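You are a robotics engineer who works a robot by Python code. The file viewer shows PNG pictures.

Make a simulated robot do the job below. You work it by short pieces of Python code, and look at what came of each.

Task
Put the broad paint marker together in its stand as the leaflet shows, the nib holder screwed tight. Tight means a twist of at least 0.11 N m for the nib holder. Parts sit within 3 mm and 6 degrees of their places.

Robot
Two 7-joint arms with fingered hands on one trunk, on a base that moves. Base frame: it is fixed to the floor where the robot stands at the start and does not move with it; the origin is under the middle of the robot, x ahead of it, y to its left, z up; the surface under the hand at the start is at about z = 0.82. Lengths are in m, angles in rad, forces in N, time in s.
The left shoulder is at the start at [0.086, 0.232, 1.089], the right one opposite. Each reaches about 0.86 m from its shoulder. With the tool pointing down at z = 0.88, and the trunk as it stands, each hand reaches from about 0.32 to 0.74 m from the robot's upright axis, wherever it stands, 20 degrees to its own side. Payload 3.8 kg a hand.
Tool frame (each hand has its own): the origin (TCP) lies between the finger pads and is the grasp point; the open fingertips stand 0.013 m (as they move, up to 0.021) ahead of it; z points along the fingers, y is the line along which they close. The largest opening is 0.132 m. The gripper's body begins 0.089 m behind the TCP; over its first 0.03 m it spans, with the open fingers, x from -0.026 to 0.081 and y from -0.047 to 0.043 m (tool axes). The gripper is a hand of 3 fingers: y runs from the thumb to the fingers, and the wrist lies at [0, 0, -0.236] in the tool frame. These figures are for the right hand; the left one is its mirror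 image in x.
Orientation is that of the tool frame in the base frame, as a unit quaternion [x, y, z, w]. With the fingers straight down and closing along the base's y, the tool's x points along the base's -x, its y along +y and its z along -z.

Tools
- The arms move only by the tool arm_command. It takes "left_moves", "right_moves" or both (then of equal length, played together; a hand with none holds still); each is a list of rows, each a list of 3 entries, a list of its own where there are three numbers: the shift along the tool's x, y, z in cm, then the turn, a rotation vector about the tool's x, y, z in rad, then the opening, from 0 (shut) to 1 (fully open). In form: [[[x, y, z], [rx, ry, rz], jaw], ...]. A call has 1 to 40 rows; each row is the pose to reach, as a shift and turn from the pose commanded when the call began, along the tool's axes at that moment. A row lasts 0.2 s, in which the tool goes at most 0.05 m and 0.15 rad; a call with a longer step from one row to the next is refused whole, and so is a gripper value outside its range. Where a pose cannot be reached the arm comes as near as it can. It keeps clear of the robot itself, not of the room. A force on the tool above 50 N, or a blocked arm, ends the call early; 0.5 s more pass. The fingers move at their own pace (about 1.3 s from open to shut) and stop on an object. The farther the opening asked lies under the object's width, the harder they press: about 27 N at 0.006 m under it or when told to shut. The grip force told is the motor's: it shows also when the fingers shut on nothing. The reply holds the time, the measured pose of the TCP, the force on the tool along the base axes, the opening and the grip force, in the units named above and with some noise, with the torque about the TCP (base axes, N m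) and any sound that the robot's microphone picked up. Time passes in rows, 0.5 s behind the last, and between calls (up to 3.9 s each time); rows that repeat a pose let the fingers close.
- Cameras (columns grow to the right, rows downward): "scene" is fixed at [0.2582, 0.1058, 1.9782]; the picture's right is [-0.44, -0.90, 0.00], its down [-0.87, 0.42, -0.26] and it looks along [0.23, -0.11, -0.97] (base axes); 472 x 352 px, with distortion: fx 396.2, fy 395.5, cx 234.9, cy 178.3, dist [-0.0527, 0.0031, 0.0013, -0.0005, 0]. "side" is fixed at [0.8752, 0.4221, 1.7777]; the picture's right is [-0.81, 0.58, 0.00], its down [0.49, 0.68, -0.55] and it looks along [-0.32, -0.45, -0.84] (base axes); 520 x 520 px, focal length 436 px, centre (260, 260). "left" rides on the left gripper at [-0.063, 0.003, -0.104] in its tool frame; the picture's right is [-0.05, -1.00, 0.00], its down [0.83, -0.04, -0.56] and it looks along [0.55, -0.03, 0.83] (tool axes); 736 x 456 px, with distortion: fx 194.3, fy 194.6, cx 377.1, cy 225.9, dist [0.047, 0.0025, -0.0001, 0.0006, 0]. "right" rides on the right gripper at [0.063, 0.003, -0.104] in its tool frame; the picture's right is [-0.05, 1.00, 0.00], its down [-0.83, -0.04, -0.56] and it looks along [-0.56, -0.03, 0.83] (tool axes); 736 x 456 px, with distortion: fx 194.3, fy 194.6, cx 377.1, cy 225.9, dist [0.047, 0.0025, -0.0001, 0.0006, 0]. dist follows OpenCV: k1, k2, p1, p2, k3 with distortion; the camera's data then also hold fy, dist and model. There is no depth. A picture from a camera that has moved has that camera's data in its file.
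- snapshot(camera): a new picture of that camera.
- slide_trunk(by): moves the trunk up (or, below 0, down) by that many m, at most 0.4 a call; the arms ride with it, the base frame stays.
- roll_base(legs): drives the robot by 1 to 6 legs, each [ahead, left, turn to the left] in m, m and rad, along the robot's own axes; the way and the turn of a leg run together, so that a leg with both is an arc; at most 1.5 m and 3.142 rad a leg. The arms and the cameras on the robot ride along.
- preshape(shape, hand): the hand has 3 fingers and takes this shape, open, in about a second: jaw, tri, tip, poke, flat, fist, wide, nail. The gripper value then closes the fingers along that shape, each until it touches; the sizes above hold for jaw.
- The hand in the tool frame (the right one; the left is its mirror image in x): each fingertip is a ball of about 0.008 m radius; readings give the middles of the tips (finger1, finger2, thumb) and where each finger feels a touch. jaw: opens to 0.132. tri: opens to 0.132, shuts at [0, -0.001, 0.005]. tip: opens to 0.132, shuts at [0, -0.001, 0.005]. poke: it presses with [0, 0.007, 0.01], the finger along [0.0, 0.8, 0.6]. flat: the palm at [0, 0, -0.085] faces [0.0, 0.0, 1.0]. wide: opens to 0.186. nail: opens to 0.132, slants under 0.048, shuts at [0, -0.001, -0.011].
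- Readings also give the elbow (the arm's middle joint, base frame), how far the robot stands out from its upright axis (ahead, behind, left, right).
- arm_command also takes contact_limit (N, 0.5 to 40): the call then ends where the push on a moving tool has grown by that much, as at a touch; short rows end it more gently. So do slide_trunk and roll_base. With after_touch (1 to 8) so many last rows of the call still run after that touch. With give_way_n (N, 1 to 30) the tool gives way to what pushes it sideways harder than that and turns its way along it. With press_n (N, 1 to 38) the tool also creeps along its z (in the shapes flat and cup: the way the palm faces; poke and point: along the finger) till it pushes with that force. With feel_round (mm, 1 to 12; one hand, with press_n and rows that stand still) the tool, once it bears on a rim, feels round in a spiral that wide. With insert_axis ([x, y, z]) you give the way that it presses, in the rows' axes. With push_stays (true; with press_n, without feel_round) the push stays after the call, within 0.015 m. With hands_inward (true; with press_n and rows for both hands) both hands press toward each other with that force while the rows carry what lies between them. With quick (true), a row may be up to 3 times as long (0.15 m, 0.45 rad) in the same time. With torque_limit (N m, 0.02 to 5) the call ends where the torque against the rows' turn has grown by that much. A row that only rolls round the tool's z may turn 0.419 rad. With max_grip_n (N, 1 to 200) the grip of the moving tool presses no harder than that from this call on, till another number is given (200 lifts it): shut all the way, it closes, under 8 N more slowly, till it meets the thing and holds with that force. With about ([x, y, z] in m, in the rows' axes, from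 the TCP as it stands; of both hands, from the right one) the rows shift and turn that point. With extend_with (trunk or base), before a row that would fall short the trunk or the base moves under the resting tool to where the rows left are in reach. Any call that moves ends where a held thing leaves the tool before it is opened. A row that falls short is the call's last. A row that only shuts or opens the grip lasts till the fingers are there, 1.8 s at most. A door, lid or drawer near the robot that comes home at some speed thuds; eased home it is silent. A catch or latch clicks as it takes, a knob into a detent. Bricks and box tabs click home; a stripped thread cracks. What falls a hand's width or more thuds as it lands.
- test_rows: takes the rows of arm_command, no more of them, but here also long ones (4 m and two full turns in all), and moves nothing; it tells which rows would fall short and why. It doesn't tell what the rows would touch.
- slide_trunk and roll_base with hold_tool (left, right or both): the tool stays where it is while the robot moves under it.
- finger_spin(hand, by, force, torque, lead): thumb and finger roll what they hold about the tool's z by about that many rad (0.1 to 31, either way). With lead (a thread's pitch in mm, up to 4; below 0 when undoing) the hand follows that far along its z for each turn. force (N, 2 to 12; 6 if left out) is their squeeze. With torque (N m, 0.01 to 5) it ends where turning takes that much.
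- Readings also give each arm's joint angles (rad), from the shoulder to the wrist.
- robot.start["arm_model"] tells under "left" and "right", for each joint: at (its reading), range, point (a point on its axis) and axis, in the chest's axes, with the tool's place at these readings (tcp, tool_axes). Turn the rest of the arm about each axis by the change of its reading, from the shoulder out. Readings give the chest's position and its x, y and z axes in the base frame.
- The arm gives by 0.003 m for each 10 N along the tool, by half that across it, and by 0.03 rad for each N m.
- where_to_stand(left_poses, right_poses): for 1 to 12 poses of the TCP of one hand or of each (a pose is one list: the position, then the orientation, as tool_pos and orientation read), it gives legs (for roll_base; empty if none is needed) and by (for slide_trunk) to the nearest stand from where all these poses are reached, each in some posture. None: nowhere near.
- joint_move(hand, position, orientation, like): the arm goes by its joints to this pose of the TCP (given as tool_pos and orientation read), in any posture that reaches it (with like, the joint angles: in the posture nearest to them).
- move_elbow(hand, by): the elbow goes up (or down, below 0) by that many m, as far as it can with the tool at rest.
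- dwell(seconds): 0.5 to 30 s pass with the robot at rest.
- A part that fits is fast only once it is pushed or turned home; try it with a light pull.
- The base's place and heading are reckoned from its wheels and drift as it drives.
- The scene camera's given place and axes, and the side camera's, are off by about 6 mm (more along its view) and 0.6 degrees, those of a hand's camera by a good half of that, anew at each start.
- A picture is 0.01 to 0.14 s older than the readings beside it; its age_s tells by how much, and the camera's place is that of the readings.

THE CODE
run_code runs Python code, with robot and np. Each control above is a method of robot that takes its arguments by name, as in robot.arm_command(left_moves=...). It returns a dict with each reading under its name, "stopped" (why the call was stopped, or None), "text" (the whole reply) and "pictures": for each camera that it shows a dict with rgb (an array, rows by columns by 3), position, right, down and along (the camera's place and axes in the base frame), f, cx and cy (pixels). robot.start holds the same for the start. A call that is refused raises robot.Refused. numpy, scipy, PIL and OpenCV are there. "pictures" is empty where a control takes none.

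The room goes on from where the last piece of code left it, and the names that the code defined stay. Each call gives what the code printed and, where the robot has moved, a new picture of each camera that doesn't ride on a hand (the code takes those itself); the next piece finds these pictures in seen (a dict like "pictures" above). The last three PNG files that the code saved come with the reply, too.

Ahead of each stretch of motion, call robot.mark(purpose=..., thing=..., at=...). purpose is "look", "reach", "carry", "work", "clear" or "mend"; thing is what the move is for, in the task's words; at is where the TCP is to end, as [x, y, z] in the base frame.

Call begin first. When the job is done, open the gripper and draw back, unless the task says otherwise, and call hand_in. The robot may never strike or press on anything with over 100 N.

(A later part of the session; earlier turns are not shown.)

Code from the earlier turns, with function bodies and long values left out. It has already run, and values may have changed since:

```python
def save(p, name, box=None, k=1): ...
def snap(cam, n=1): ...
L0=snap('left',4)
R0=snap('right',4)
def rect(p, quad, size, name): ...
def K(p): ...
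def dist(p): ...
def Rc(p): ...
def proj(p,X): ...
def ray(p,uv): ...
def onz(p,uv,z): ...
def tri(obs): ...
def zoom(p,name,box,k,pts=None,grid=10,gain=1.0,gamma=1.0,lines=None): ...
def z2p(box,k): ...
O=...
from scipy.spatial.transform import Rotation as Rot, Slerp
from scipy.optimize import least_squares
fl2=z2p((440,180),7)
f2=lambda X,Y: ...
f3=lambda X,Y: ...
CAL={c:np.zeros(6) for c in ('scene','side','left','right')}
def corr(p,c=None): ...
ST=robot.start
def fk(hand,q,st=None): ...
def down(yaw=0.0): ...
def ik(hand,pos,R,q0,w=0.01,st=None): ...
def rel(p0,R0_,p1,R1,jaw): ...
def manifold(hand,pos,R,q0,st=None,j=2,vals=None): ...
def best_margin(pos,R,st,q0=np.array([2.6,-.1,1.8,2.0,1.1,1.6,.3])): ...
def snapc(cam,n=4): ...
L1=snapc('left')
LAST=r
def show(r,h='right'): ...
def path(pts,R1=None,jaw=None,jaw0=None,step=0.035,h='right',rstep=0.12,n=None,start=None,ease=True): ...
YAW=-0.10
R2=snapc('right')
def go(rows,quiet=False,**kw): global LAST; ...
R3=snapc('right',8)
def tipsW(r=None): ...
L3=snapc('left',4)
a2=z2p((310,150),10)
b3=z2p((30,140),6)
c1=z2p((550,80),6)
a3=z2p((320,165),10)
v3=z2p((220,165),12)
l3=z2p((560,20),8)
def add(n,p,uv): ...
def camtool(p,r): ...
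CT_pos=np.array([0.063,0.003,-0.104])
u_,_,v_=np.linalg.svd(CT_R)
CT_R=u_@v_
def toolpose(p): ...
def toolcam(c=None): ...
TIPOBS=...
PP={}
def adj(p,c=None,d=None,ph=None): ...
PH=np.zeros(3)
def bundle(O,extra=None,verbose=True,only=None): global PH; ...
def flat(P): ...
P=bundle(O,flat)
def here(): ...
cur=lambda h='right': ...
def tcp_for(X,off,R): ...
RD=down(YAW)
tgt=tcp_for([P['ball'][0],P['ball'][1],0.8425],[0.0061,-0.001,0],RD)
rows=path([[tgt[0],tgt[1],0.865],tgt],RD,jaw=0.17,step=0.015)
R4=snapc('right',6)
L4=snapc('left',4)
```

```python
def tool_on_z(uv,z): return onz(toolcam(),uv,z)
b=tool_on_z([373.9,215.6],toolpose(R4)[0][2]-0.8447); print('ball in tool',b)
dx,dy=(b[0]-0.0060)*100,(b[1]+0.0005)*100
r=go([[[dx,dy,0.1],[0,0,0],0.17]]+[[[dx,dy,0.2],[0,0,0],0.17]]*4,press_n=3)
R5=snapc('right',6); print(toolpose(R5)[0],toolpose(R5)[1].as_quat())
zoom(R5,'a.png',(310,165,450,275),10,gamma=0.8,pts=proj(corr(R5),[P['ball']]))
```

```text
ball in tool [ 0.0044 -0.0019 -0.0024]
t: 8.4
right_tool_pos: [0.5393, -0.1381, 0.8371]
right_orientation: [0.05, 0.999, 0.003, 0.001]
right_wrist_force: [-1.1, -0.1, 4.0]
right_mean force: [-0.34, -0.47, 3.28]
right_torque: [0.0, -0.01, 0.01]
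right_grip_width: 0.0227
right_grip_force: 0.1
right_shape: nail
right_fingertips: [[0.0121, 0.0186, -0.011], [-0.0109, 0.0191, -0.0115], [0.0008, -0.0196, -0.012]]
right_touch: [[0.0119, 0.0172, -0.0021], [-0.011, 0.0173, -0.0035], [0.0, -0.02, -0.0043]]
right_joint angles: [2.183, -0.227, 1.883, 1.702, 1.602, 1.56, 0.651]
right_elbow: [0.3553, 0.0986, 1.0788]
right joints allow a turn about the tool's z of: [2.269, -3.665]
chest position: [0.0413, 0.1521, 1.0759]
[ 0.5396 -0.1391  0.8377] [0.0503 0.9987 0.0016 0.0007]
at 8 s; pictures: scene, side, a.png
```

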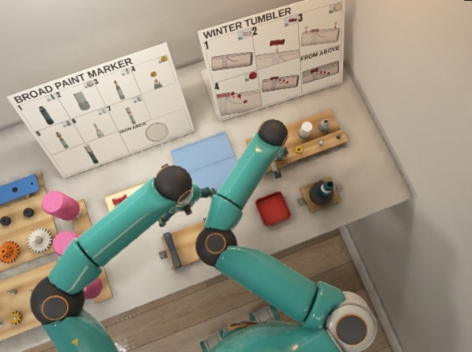

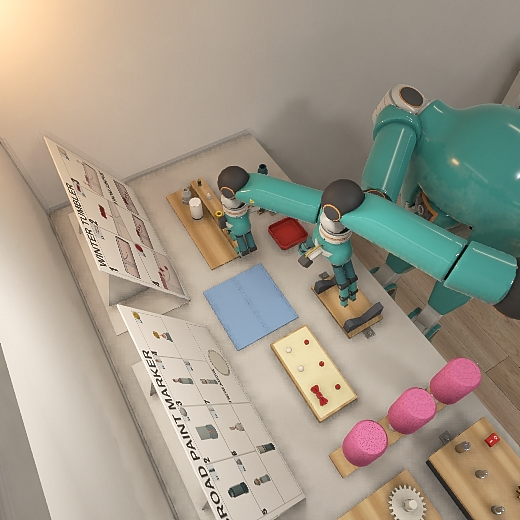

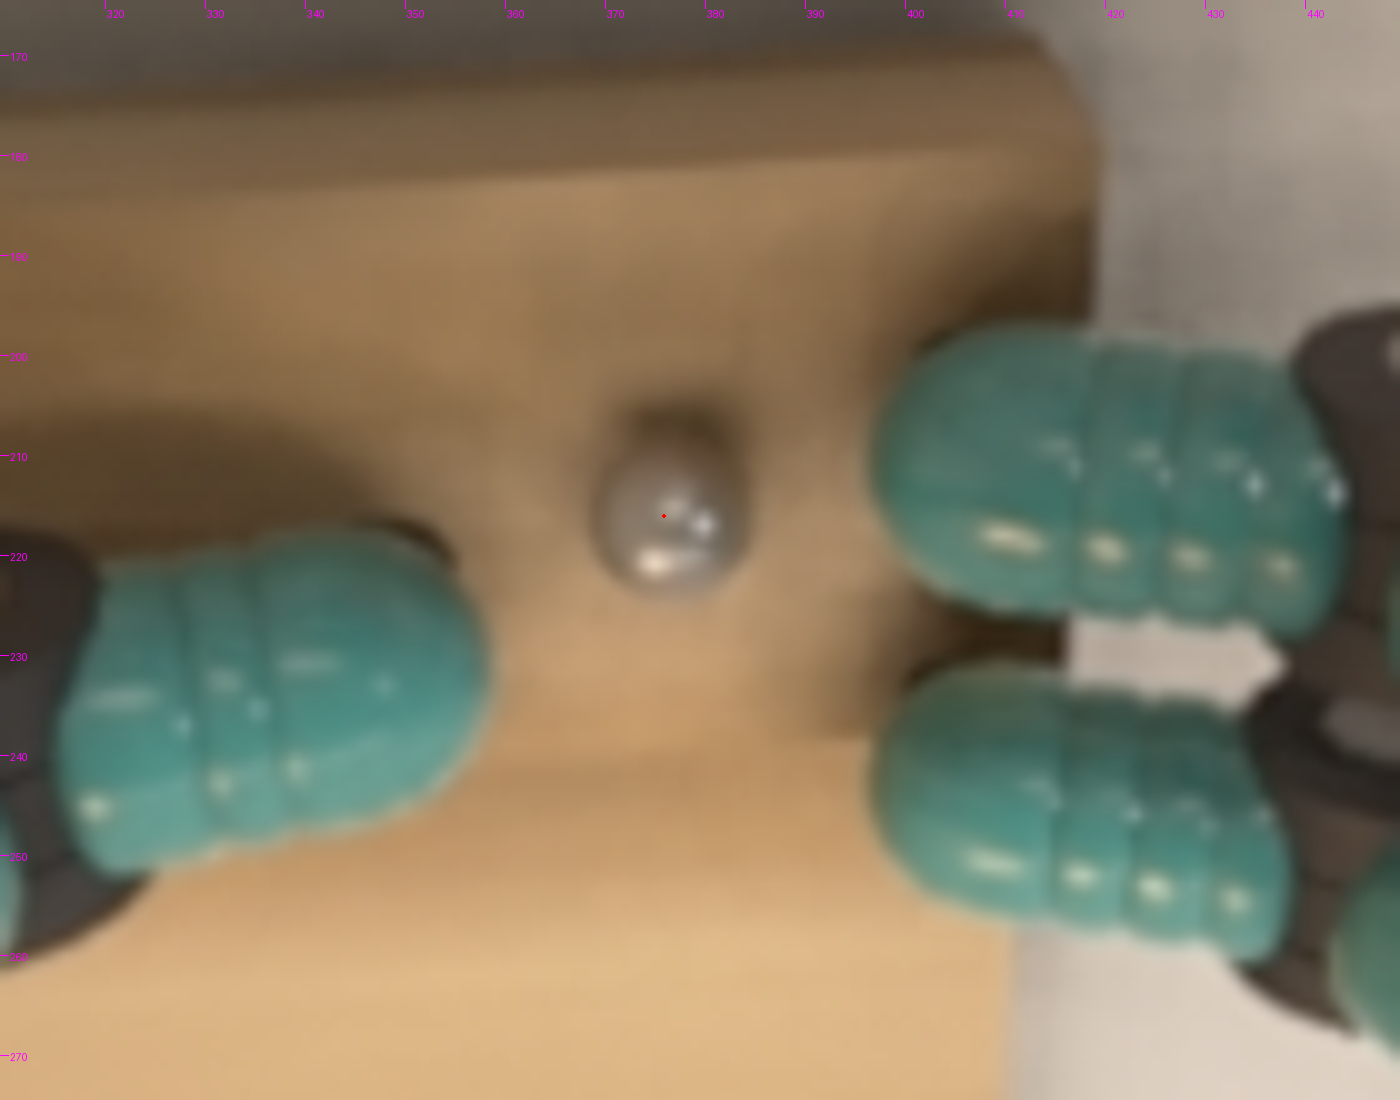

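```python
print(tool_on_z([376.7,216.3],-0.007))
r=go([[[0.1,0,0],[0,0,0],0.015]]*7,press_n=3,max_grip_n=5)
R6=snapc('right',6); print(toolpose(R6)[0],toolpose(R6)[1].as_quat())
zoom(R6,'a.png',(310,165,450,275),10,gamma=0.8,pts=proj(corr(R6),[P['ball']]))
```

```text
[ 0.0066 -0.0001 -0.007 ]
t: 10.1
right_tool_pos: [0.539, -0.1385, 0.8379]
right_orientation: [0.05, 0.999, 0.003, 0.001]
right_wrist_force: [0.4, -0.2, 2.8]
right_mean force: [0.37, 0.36, 2.73]
right_torque: [-0.01, 0.01, -0.02]
right_grip_width: 0.0022
right_grip_force: 5.4
right_shape: nail
right_fingertips: [[0.0123, 0.0078, -0.0104], [-0.0113, 0.0049, -0.0113], [0.0003, -0.0112, -0.0133]]
right_touch: [[0.0096, 0.005, -0.0053], -, [0.0048, -0.0051, -0.0093]]
right_joint angles: [2.185, -0.229, 1.883, 1.705, 1.602, 1.562, 0.649]
right_elbow: [0.3571, 0.0989, 1.0762]
right joints allow a turn about the tool's z of: [2.269, -3.665]
chest position: [0.0415, 0.1521, 1.0759]
[ 0.5383 -0.1367  0.8368] [ 0.0494  0.9988  0.003  -0.0003]
at 10 s; pictures: scene, side, a.png
```

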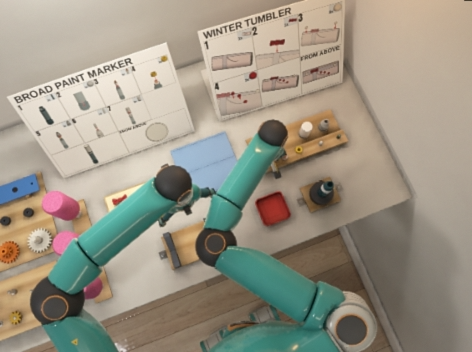

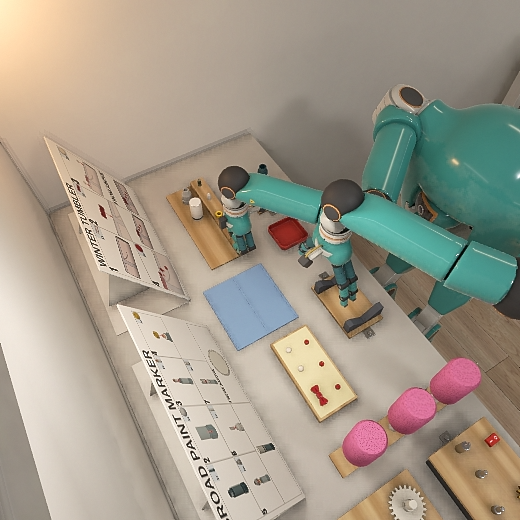

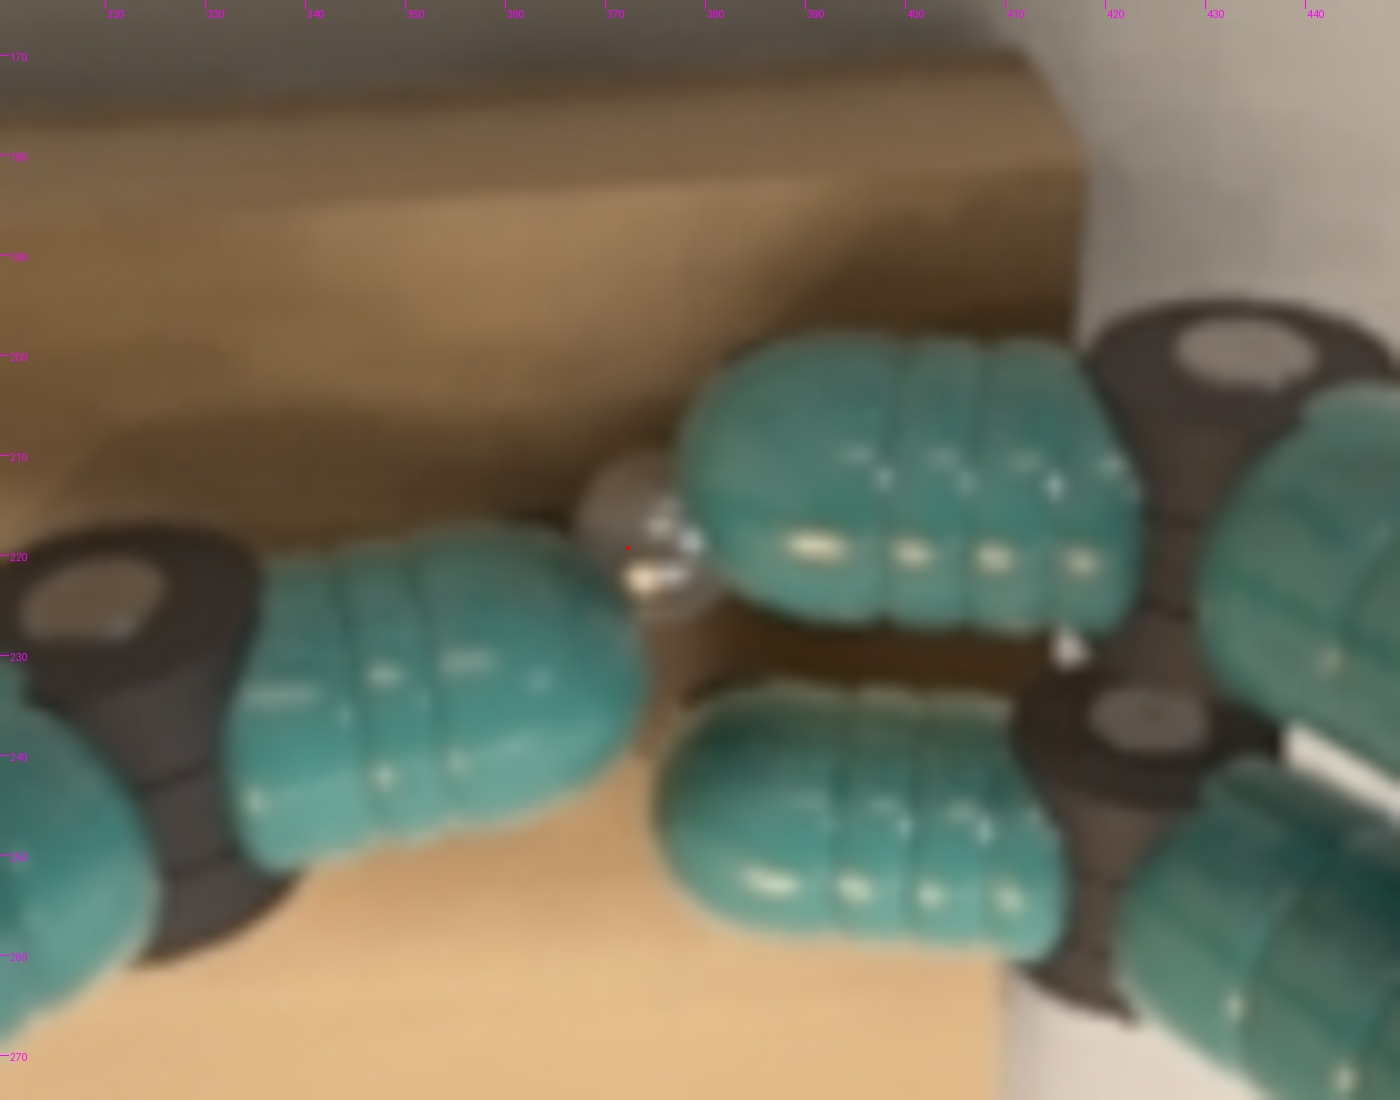

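```python
robot.mark(purpose='carry',thing='mixing ball',at=[0.389,-0.245,0.95])
r=go([[[0,0,-z],[0,0,0],0.015] for z in (0.4,1.1,1.9,2.7)])
R7=snapc('right',6); print(toolpose(R7)[0],toolpose(R7)[1].as_quat())
zoom(R7,'a.png',(310,165,450,275),10,gamma=0.8,pts=proj(corr(R7),[P['ball']]))
```

```text
t: 11.9
right_tool_pos: [0.5376, -0.1379, 0.8631]
right_orientation: [0.05, 0.999, 0.003, 0.001]
right_wrist_force: [0.2, 0.0, 0.3]
right_torque: [0.02, 0.01, 0.01]
right_grip_width: 0.0018
right_grip_force: 4.9
right_shape: nail
right_fingertips: [[0.0123, 0.0078, -0.0104], [-0.0113, 0.0049, -0.0113], [0.0003, -0.0112, -0.0133]]
right_touch: [[0.008, 0.0025, -0.0081], -, [0.0043, -0.0051, -0.0073]]
right_joint angles: [2.218, -0.216, 1.855, 1.703, 1.564, 1.602, 0.649]
right_elbow: [0.3596, 0.0966, 1.0909]
right joints allow a turn about the tool's z of: [2.269, -3.665]
chest position: [0.0416, 0.152, 1.0759]
[ 0.5399 -0.1399  0.8626] [0.0495 0.9988 0.0028 0.0002]
at 12 s; pictures: scene, side, a.png
```

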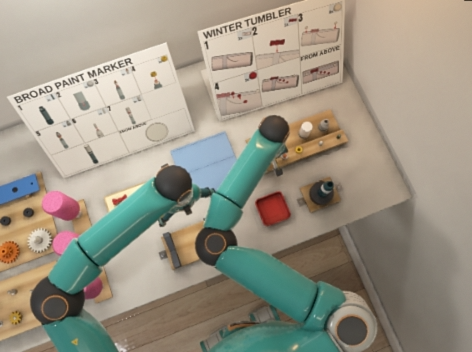

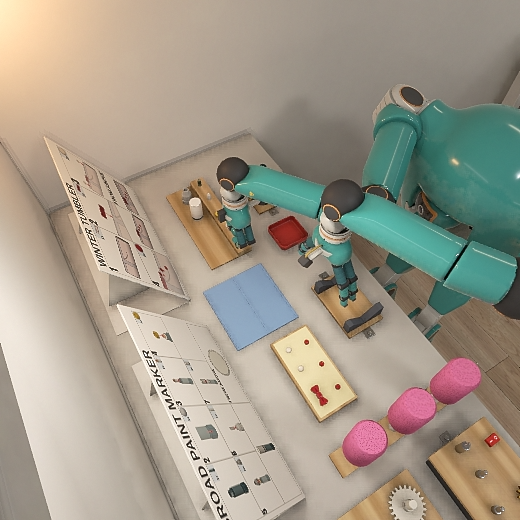

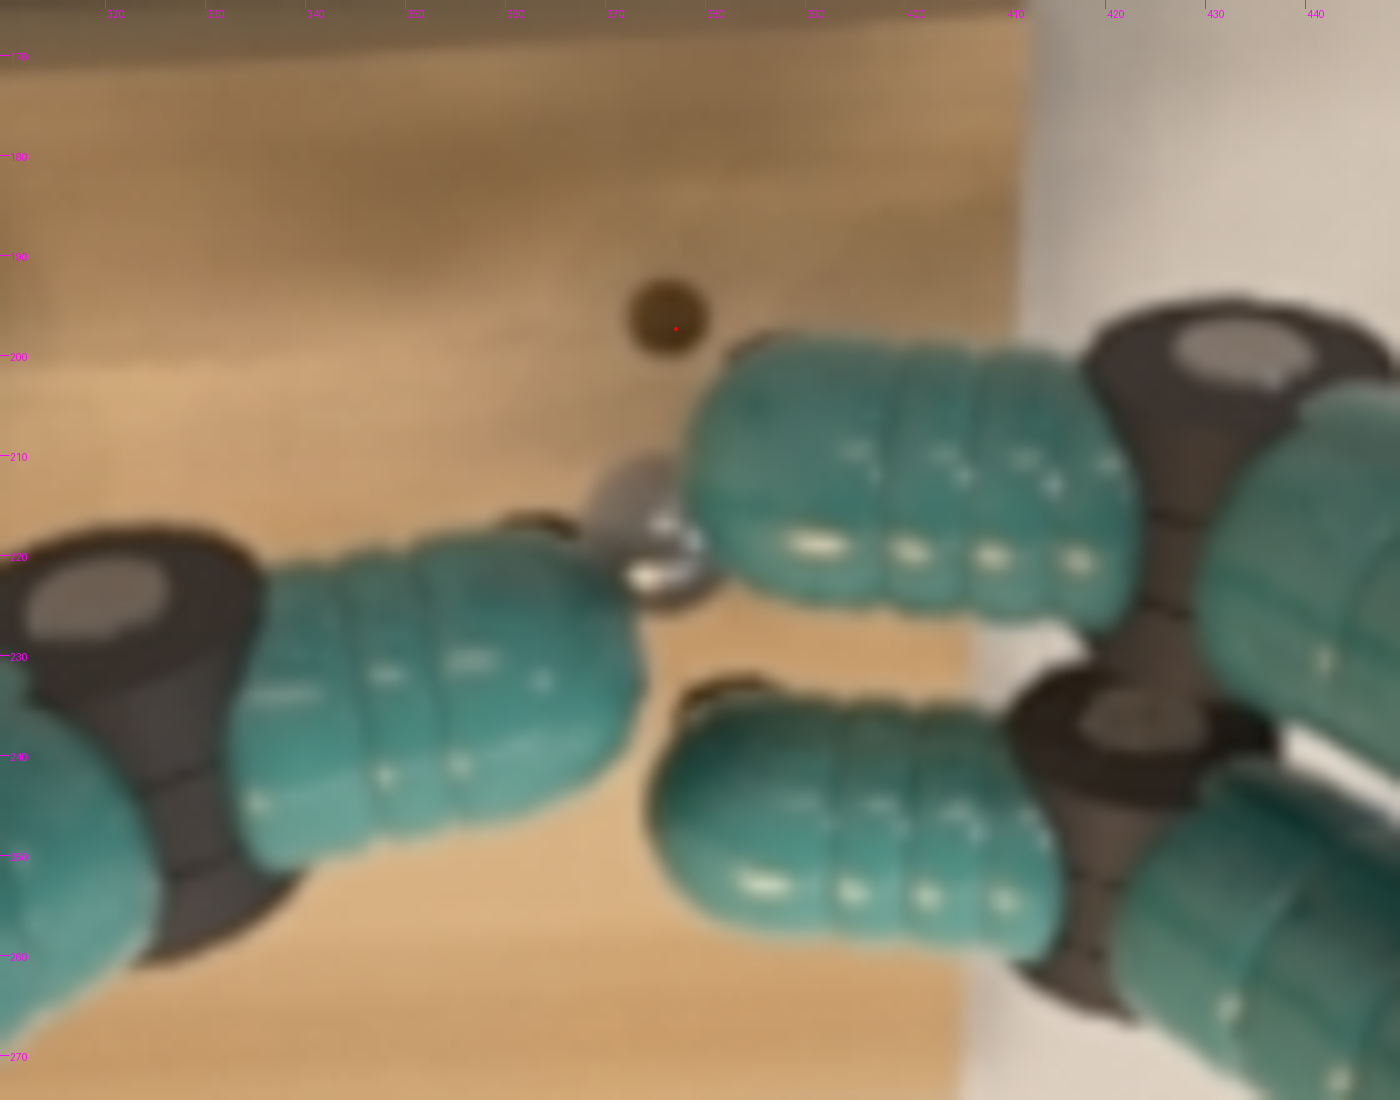

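```python
def here():
    p,R=toolpose(robot.snapshot(camera='right')['pictures']['right'])
    R2_=Rot.from_quat(LAST['right_orientation'])
    return (p+np.array(LAST['right_tool_pos']))/2, R*Rot.from_rotvec((R.inv()*R2_).as_rotvec()/2)
cur=lambda h='right': here()
ballT=tool_on_z([375.4,217.7],-0.0075); print(ballT)
M=P['mouth'].copy()
tgt=tcp_for([M[0],M[1],0.972],[ballT[0],ballT[1],0],RD)
rows=path([[0.515,-0.153,0.93],[0.44,-0.208,0.985],tgt],RD,jaw=0.015,step=0.03)
print(robot.test_rows(right_moves=rows)['text'])
r=go(rows)
R8=snapc('right',6); print(toolpose(R8)[0],toolpose(R8)[1].as_quat())
zoom(R8,'a.png',(310,125,450,255),10,gamma=0.7,pts=proj(corr(R8),[M]))
save(R8,'r.png',k=2)
```

```text
[ 0.0059 -0.0009 -0.0075]
every row is in reach
right fingertips at the last pose, as now bent (base frame): [[0.377, -0.235, 0.984], [0.4, -0.24, 0.985], [0.387, -0.255, 0.986]]
t: 14.6
right_tool_pos: [0.3879, -0.2443, 0.9712]
right_orientation: [0.05, 0.999, -0.001, 0.001]
right_wrist_force: [0.5, -0.9, 0.1]
right_torque: [0.01, -0.03, 0.0]
right_grip_width: 0.0009
right_grip_force: 4.4
right_shape: nail
right_fingertips: [[0.0123, 0.0078, -0.0104], [-0.0113, 0.0049, -0.0113], [0.0003, -0.0107, -0.0117]]
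right_touch: [[0.008, 0.0037, -0.006], -, [0.0031, -0.005, -0.0093]]
right_joint angles: [2.391, -0.005, 1.695, 2.101, 1.251, 1.656, 0.061]
right_elbow: [0.3684, 0.0533, 1.1747]
right joints allow a turn about the tool's z of: [2.967, -3.316]
chest position: [0.042, 0.1507, 1.0777]
[ 0.3884 -0.2439  0.9719] [ 0.05    0.9988 -0.0013  0.    ]
at 15 s; pictures: scene, side, a.png, r.png
```

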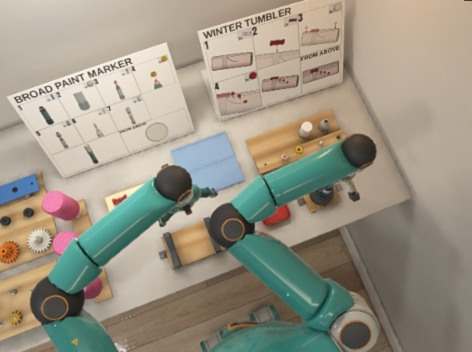

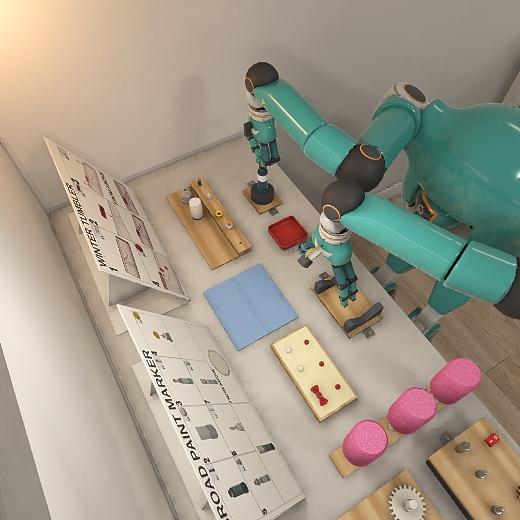

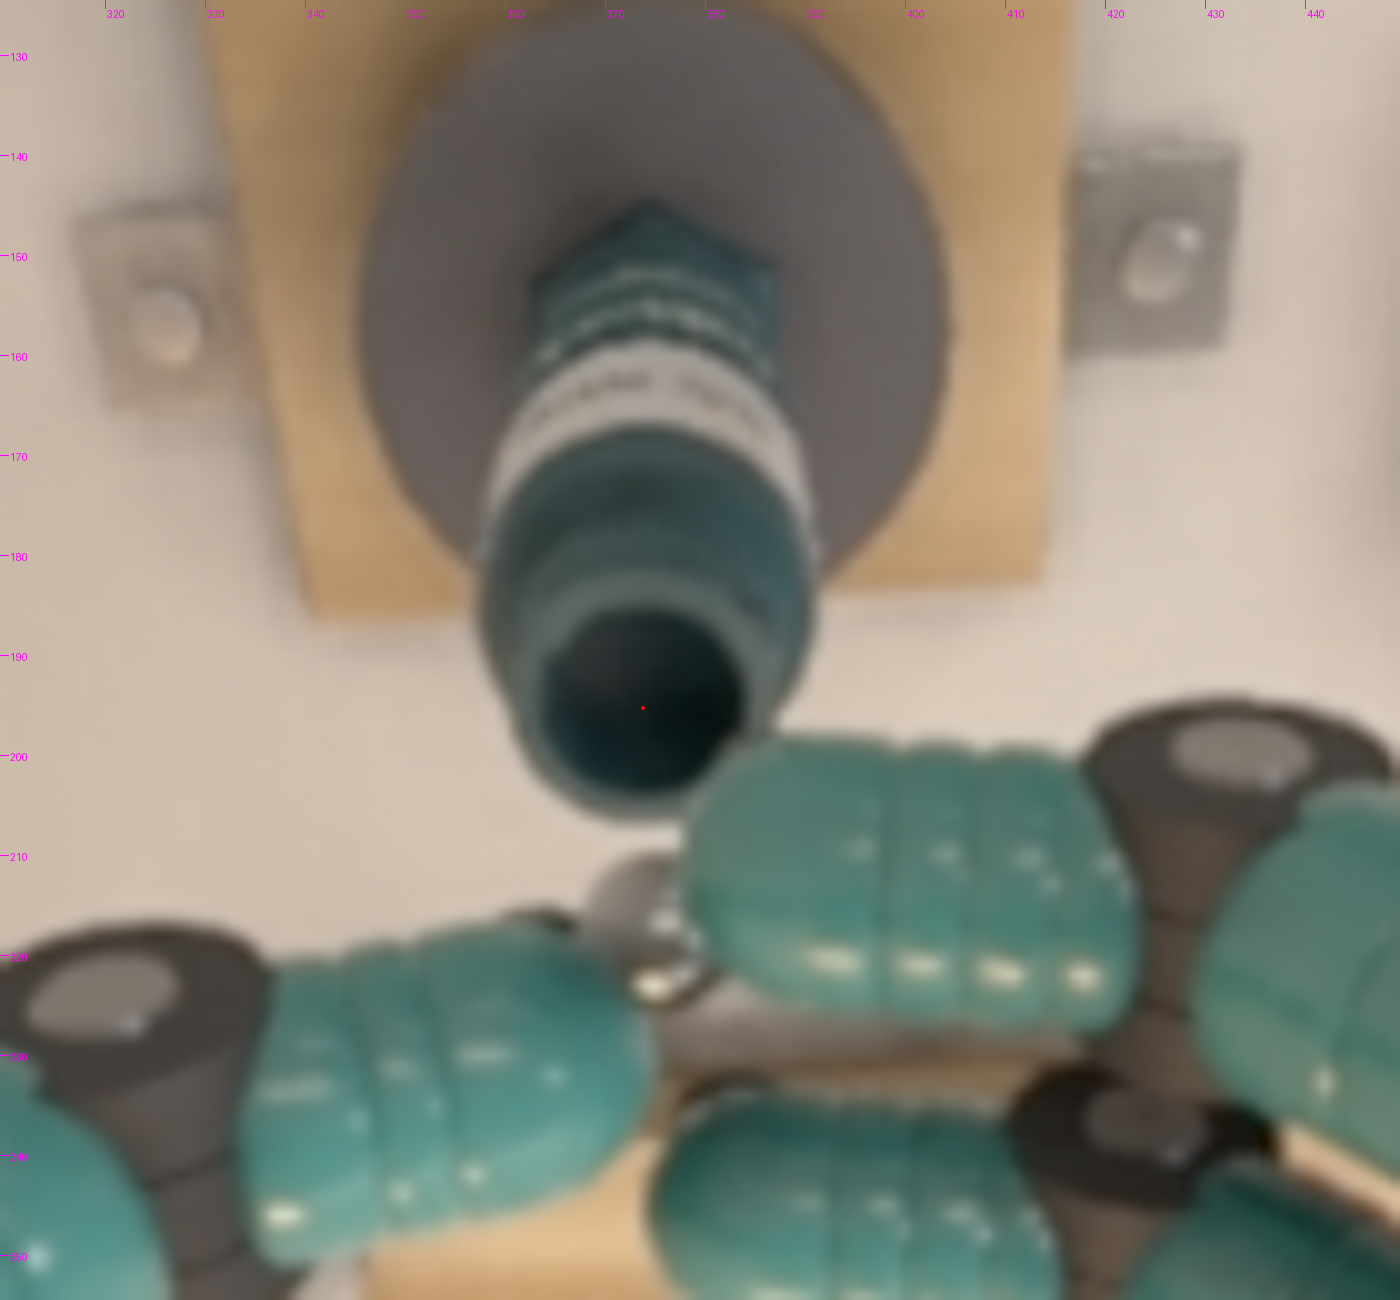

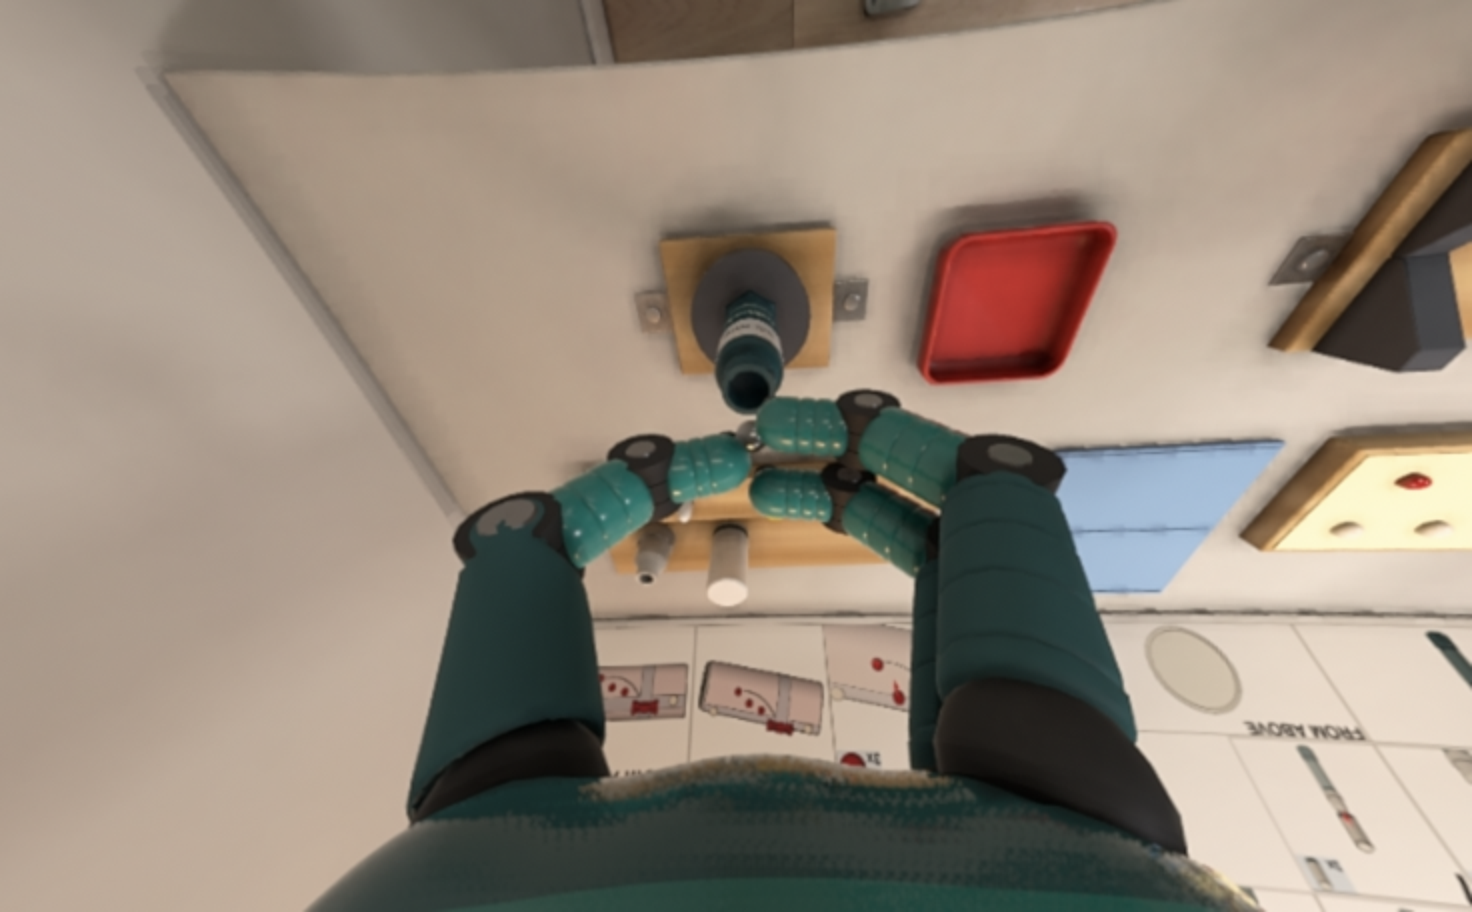

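```python
mT=tool_on_z([373.8,194.5],here()[0][2]-M[2]); print('mouth in tool',mT)
d=(mT-np.array([ballT[0],ballT[1]+0.0002,-0.0015]))*100; print(d)
r=go([[[d[0],d[1],d[2]*f],[0,0,0],0.015] for f in (0.3,0.65,0.9,1.0)])
R9=snapc('right',6); print(toolpose(R9)[0],toolpose(R9)[1].as_quat())
zoom(R9,'a.png',(320,165,430,255),12,gamma=0.7,pts=proj(corr(R9),[M]))
```

```text
mouth in tool [ 0.006  -0.0023  0.0253]
[ 0.0083 -0.1566  2.6818]
t: 15.6
right_tool_pos: [0.3878, -0.2458, 0.9455]
right_orientation: [0.05, 0.999, -0.001, 0.0]
right_wrist_force: [-0.4, -0.1, 0.1]
right_torque: [-0.01, 0.01, 0.0]
right_grip_width: 0.0009
right_grip_force: 4.4
right_shape: nail
right_fingertips: [[0.0123, 0.0078, -0.0104], [-0.0113, 0.0049, -0.0113], [0.0003, -0.0107, -0.0117]]
right_touch: [[0.0075, 0.0036, -0.006], -, [0.0026, -0.0045, -0.0092]]
right_joint angles: [2.346, -0.014, 1.731, 2.128, 1.312, 1.628, 0.047]
right_elbow: [0.3752, 0.055, 1.1558]
right joints allow a turn about the tool's z of: [2.967, -3.316]
chest position: [0.0419, 0.1507, 1.0777]
[ 0.3879 -0.2458  0.9453] [ 0.0501  0.9987 -0.0012  0.0003]
at 16 s; pictures: scene, side, a.png
```

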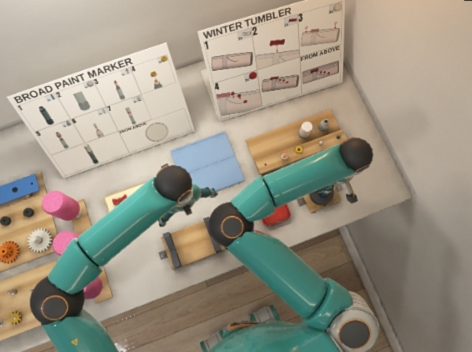

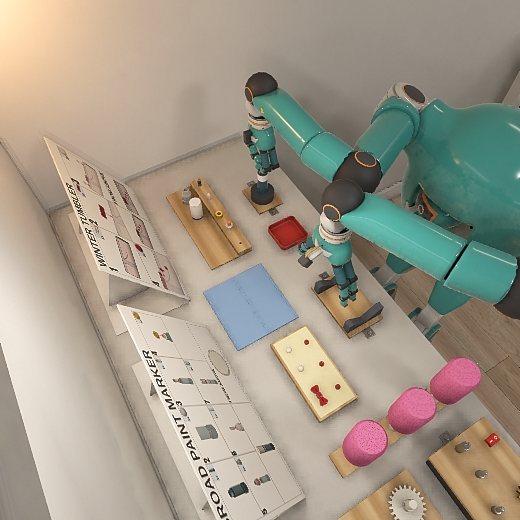

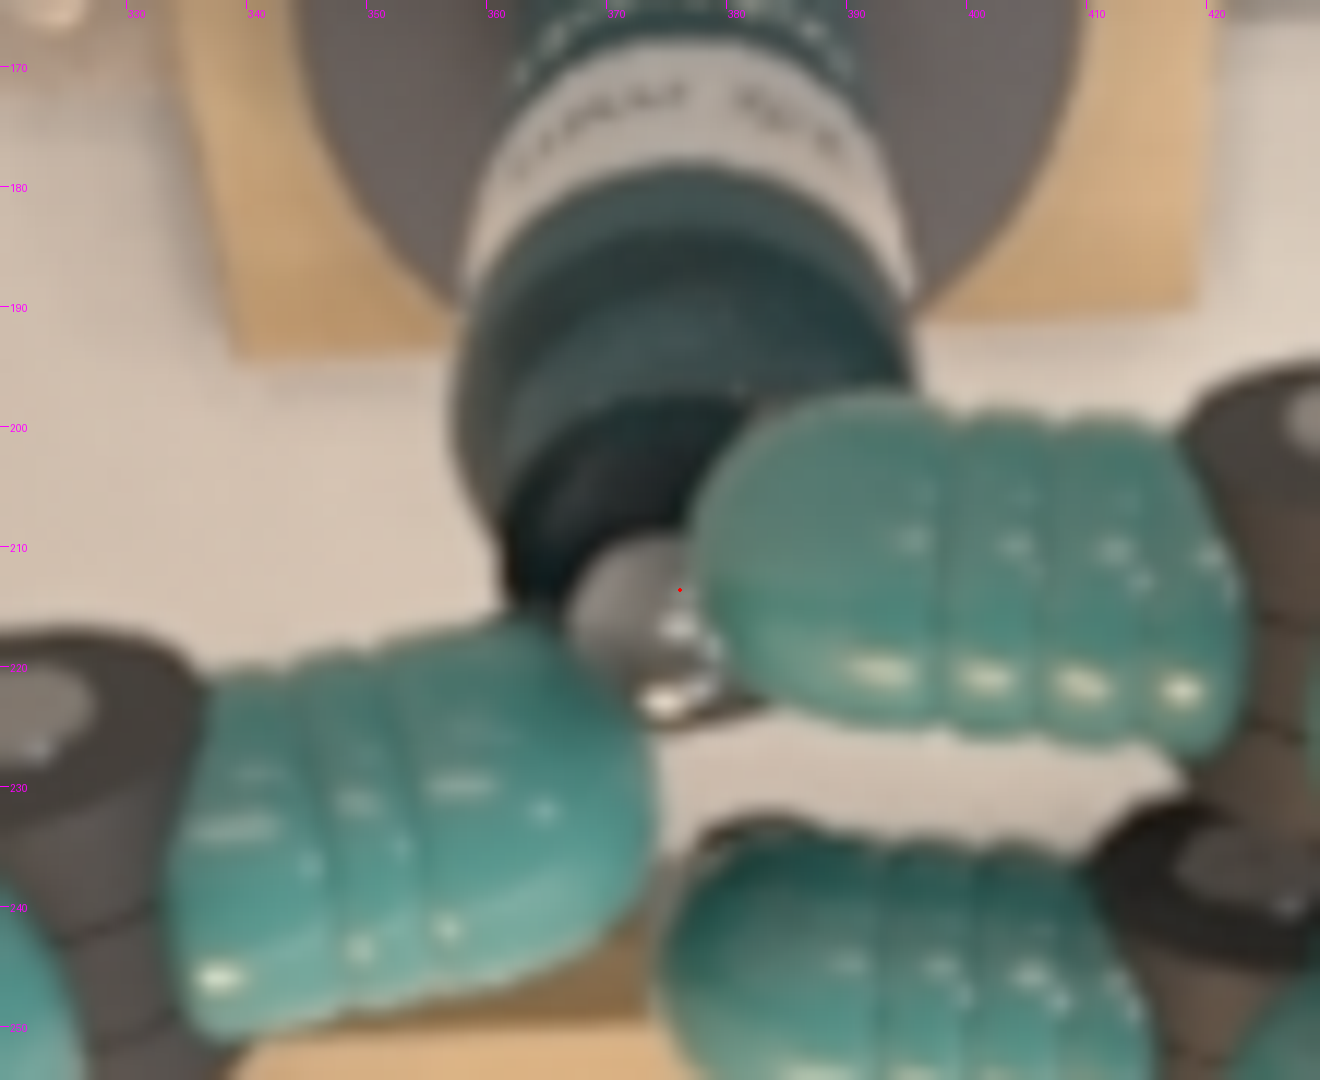

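```python
robot.mark(purpose='clear',thing='mixing ball',at=[0.388,-0.246,0.945])
r=go([[[0,0,0],[0,0,0],0.17]])
R10=snapc('right',6); print(toolpose(R10)[0],toolpose(R10)[1].as_quat())
zoom(R10,'a.png',(320,165,430,255),12,gamma=0.6,pts=proj(corr(R10),[M]))
save(R10,'r.png',k=2)
# leaflet panels as the hand camera saw them over the rail
save(R7,'c.png',k=2)
```

```text
t: 17.0
right_tool_pos: [0.3879, -0.2457, 0.9459]
right_orientation: [0.05, 0.999, -0.002, 0.001]
right_wrist_force: [0.3, -0.4, 0.1]
right_mean force: [0.1, 0.04, -0.14]
right_torque: [-0.05, -0.01, -0.02]
right_grip_width: 0.021
right_grip_force: 0.1
right_shape: nail
right_fingertips: [[0.0121, 0.0196, -0.0103], [-0.0121, 0.0189, -0.0101], [-0.0001, -0.0214, -0.0123]]
right_joint angles: [2.347, -0.014, 1.731, 2.126, 1.312, 1.628, 0.047]
right_elbow: [0.3752, 0.055, 1.1558]
right joints allow a turn about the tool's z of: [2.967, -3.316]
chest position: [0.0419, 0.1507, 1.0777]
heard: thud
[ 0.388  -0.2456  0.9457] [ 0.05    0.9987 -0.0012  0.0008]
at 17 s; pictures: scene, side, a.png, r.png, c.png
```

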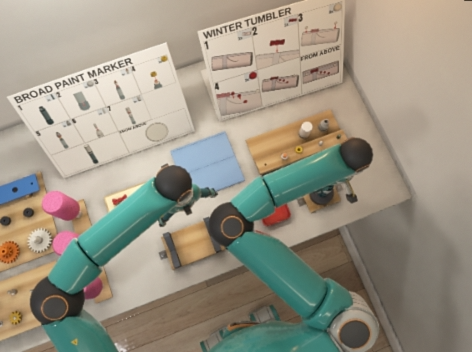

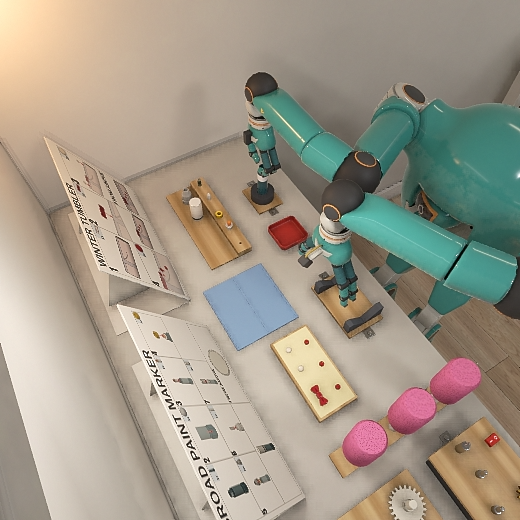

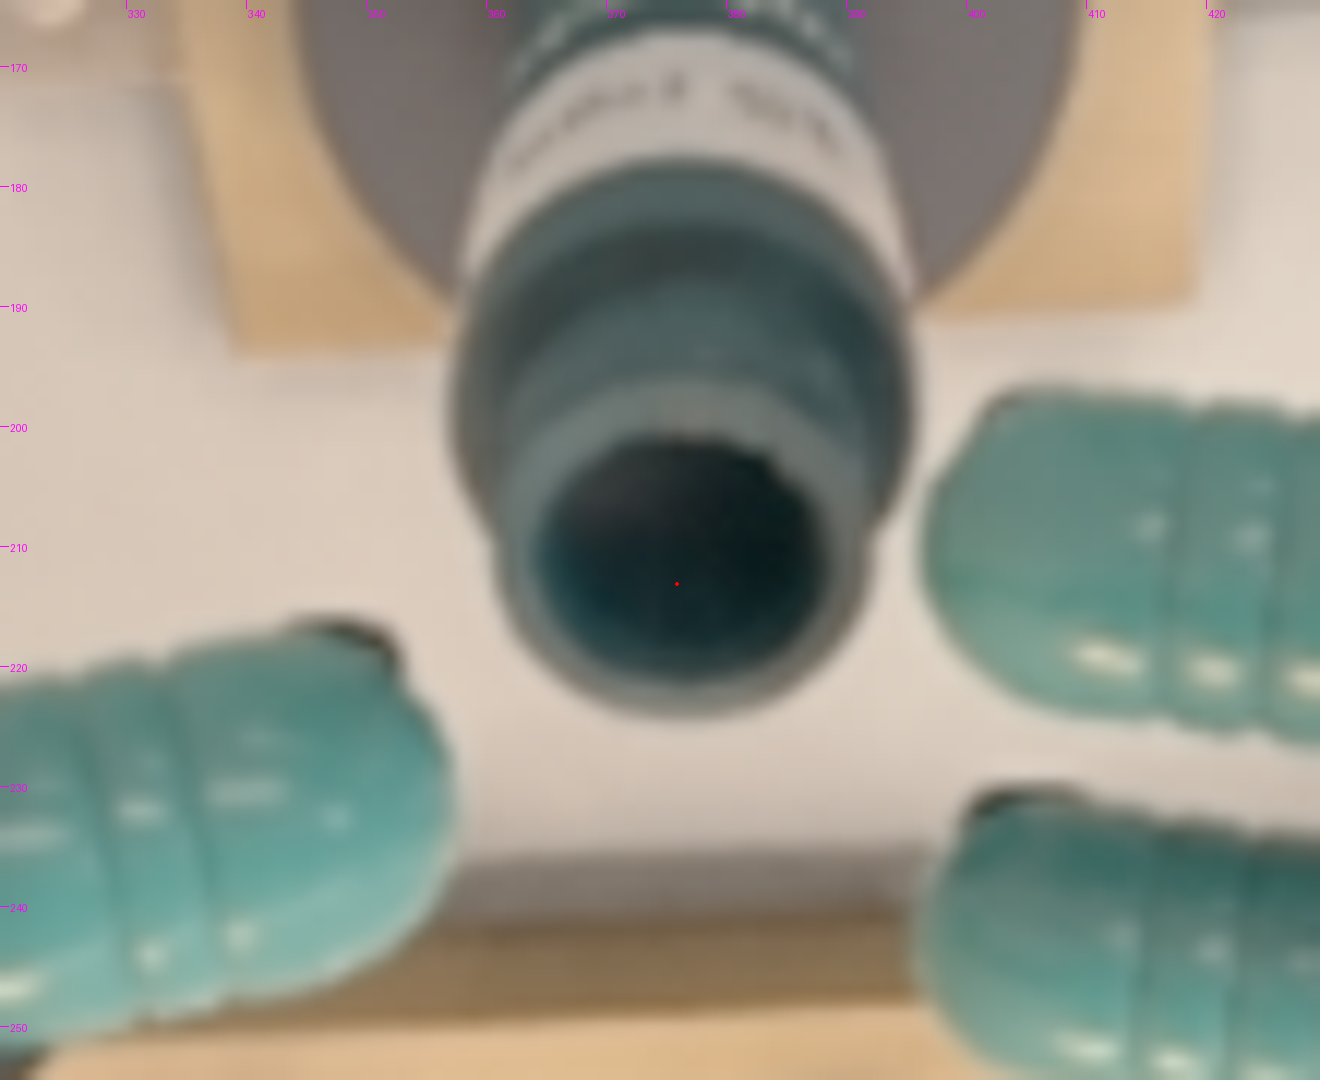

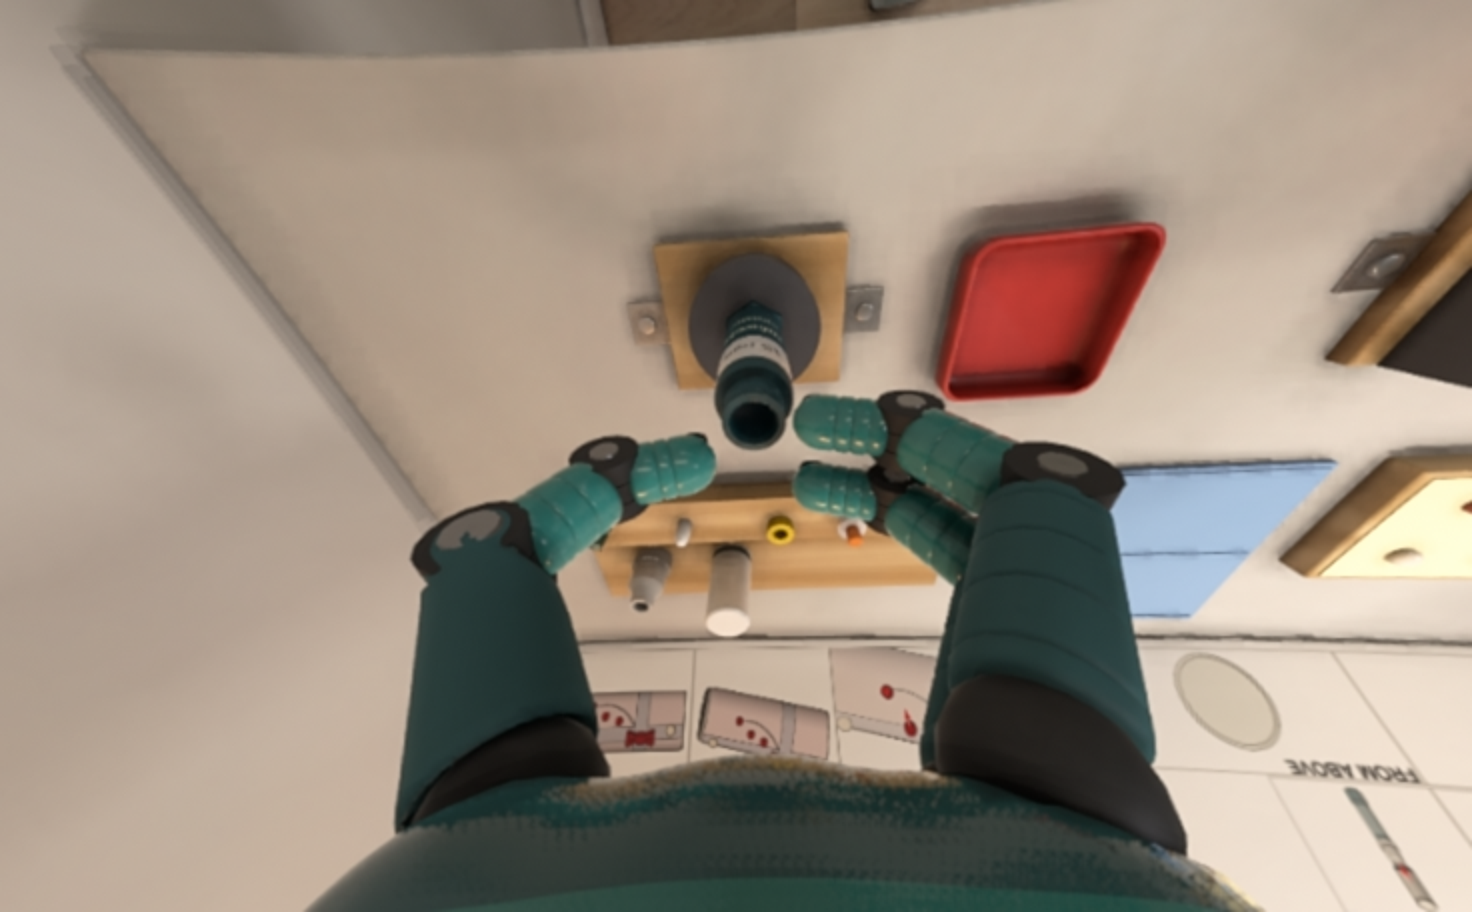

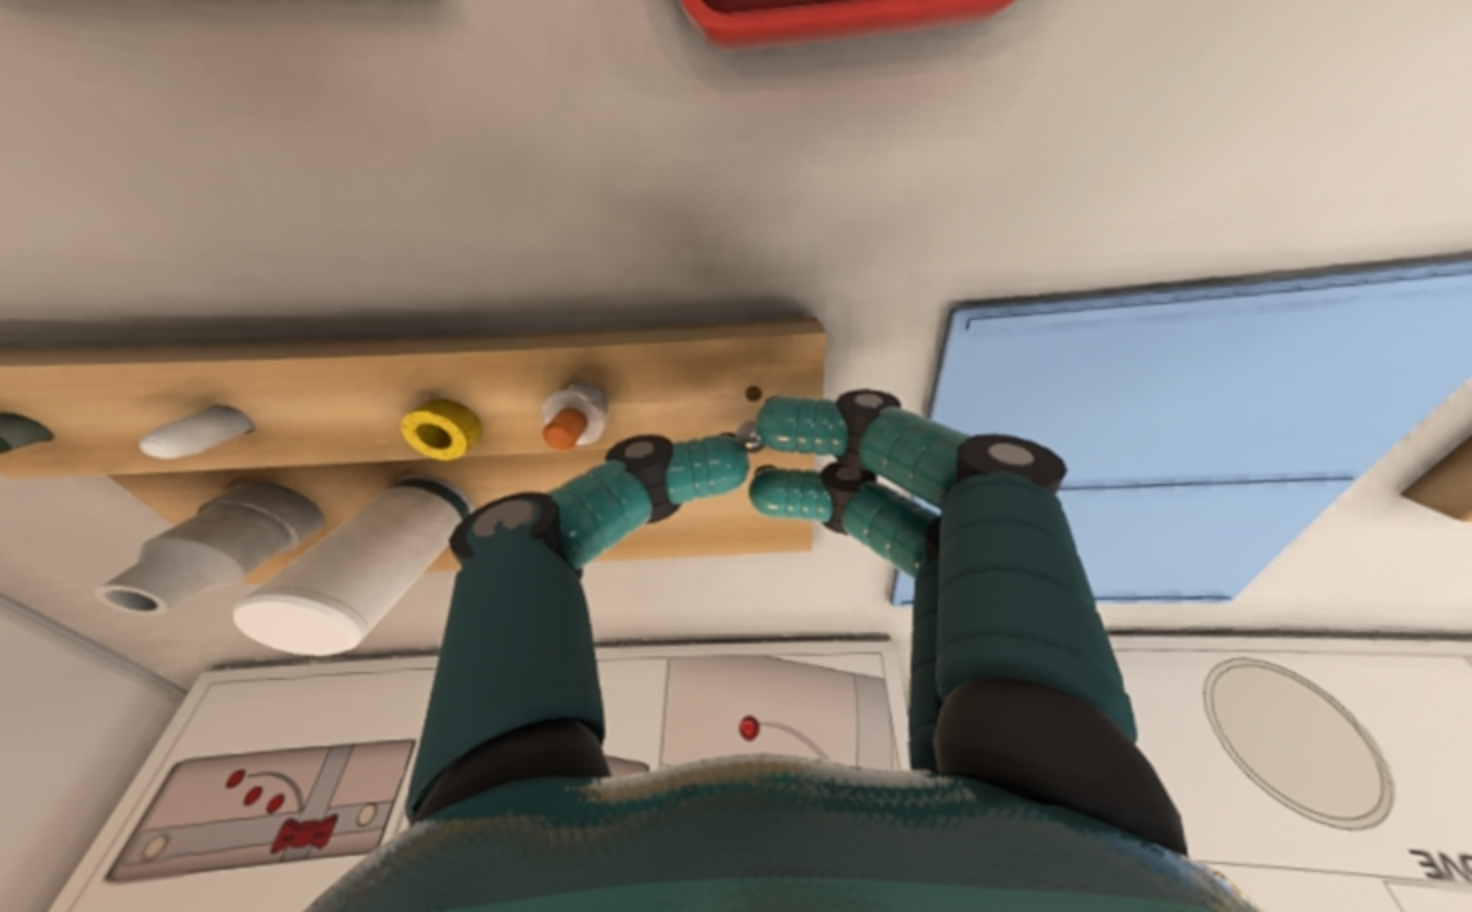

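```python
from scipy.ndimage import map_coordinates, gaussian_filter1d
def circ(C,r,ang):
    ang=np.asarray(ang); return np.array(C)+r*np.c_[np.cos(ang),np.sin(ang),0*ang]
zoom(R10,'a.png',(300,100,460,240),9,gamma=0.7)
zoom(R8,'b.png',(300,100,460,240),9,gamma=0.7)
zoom(R7,'c.png',(40,180,320,340),5,gamma=0.8)
```

```text
at 17 s; pictures: a.png, b.png, c.png
```

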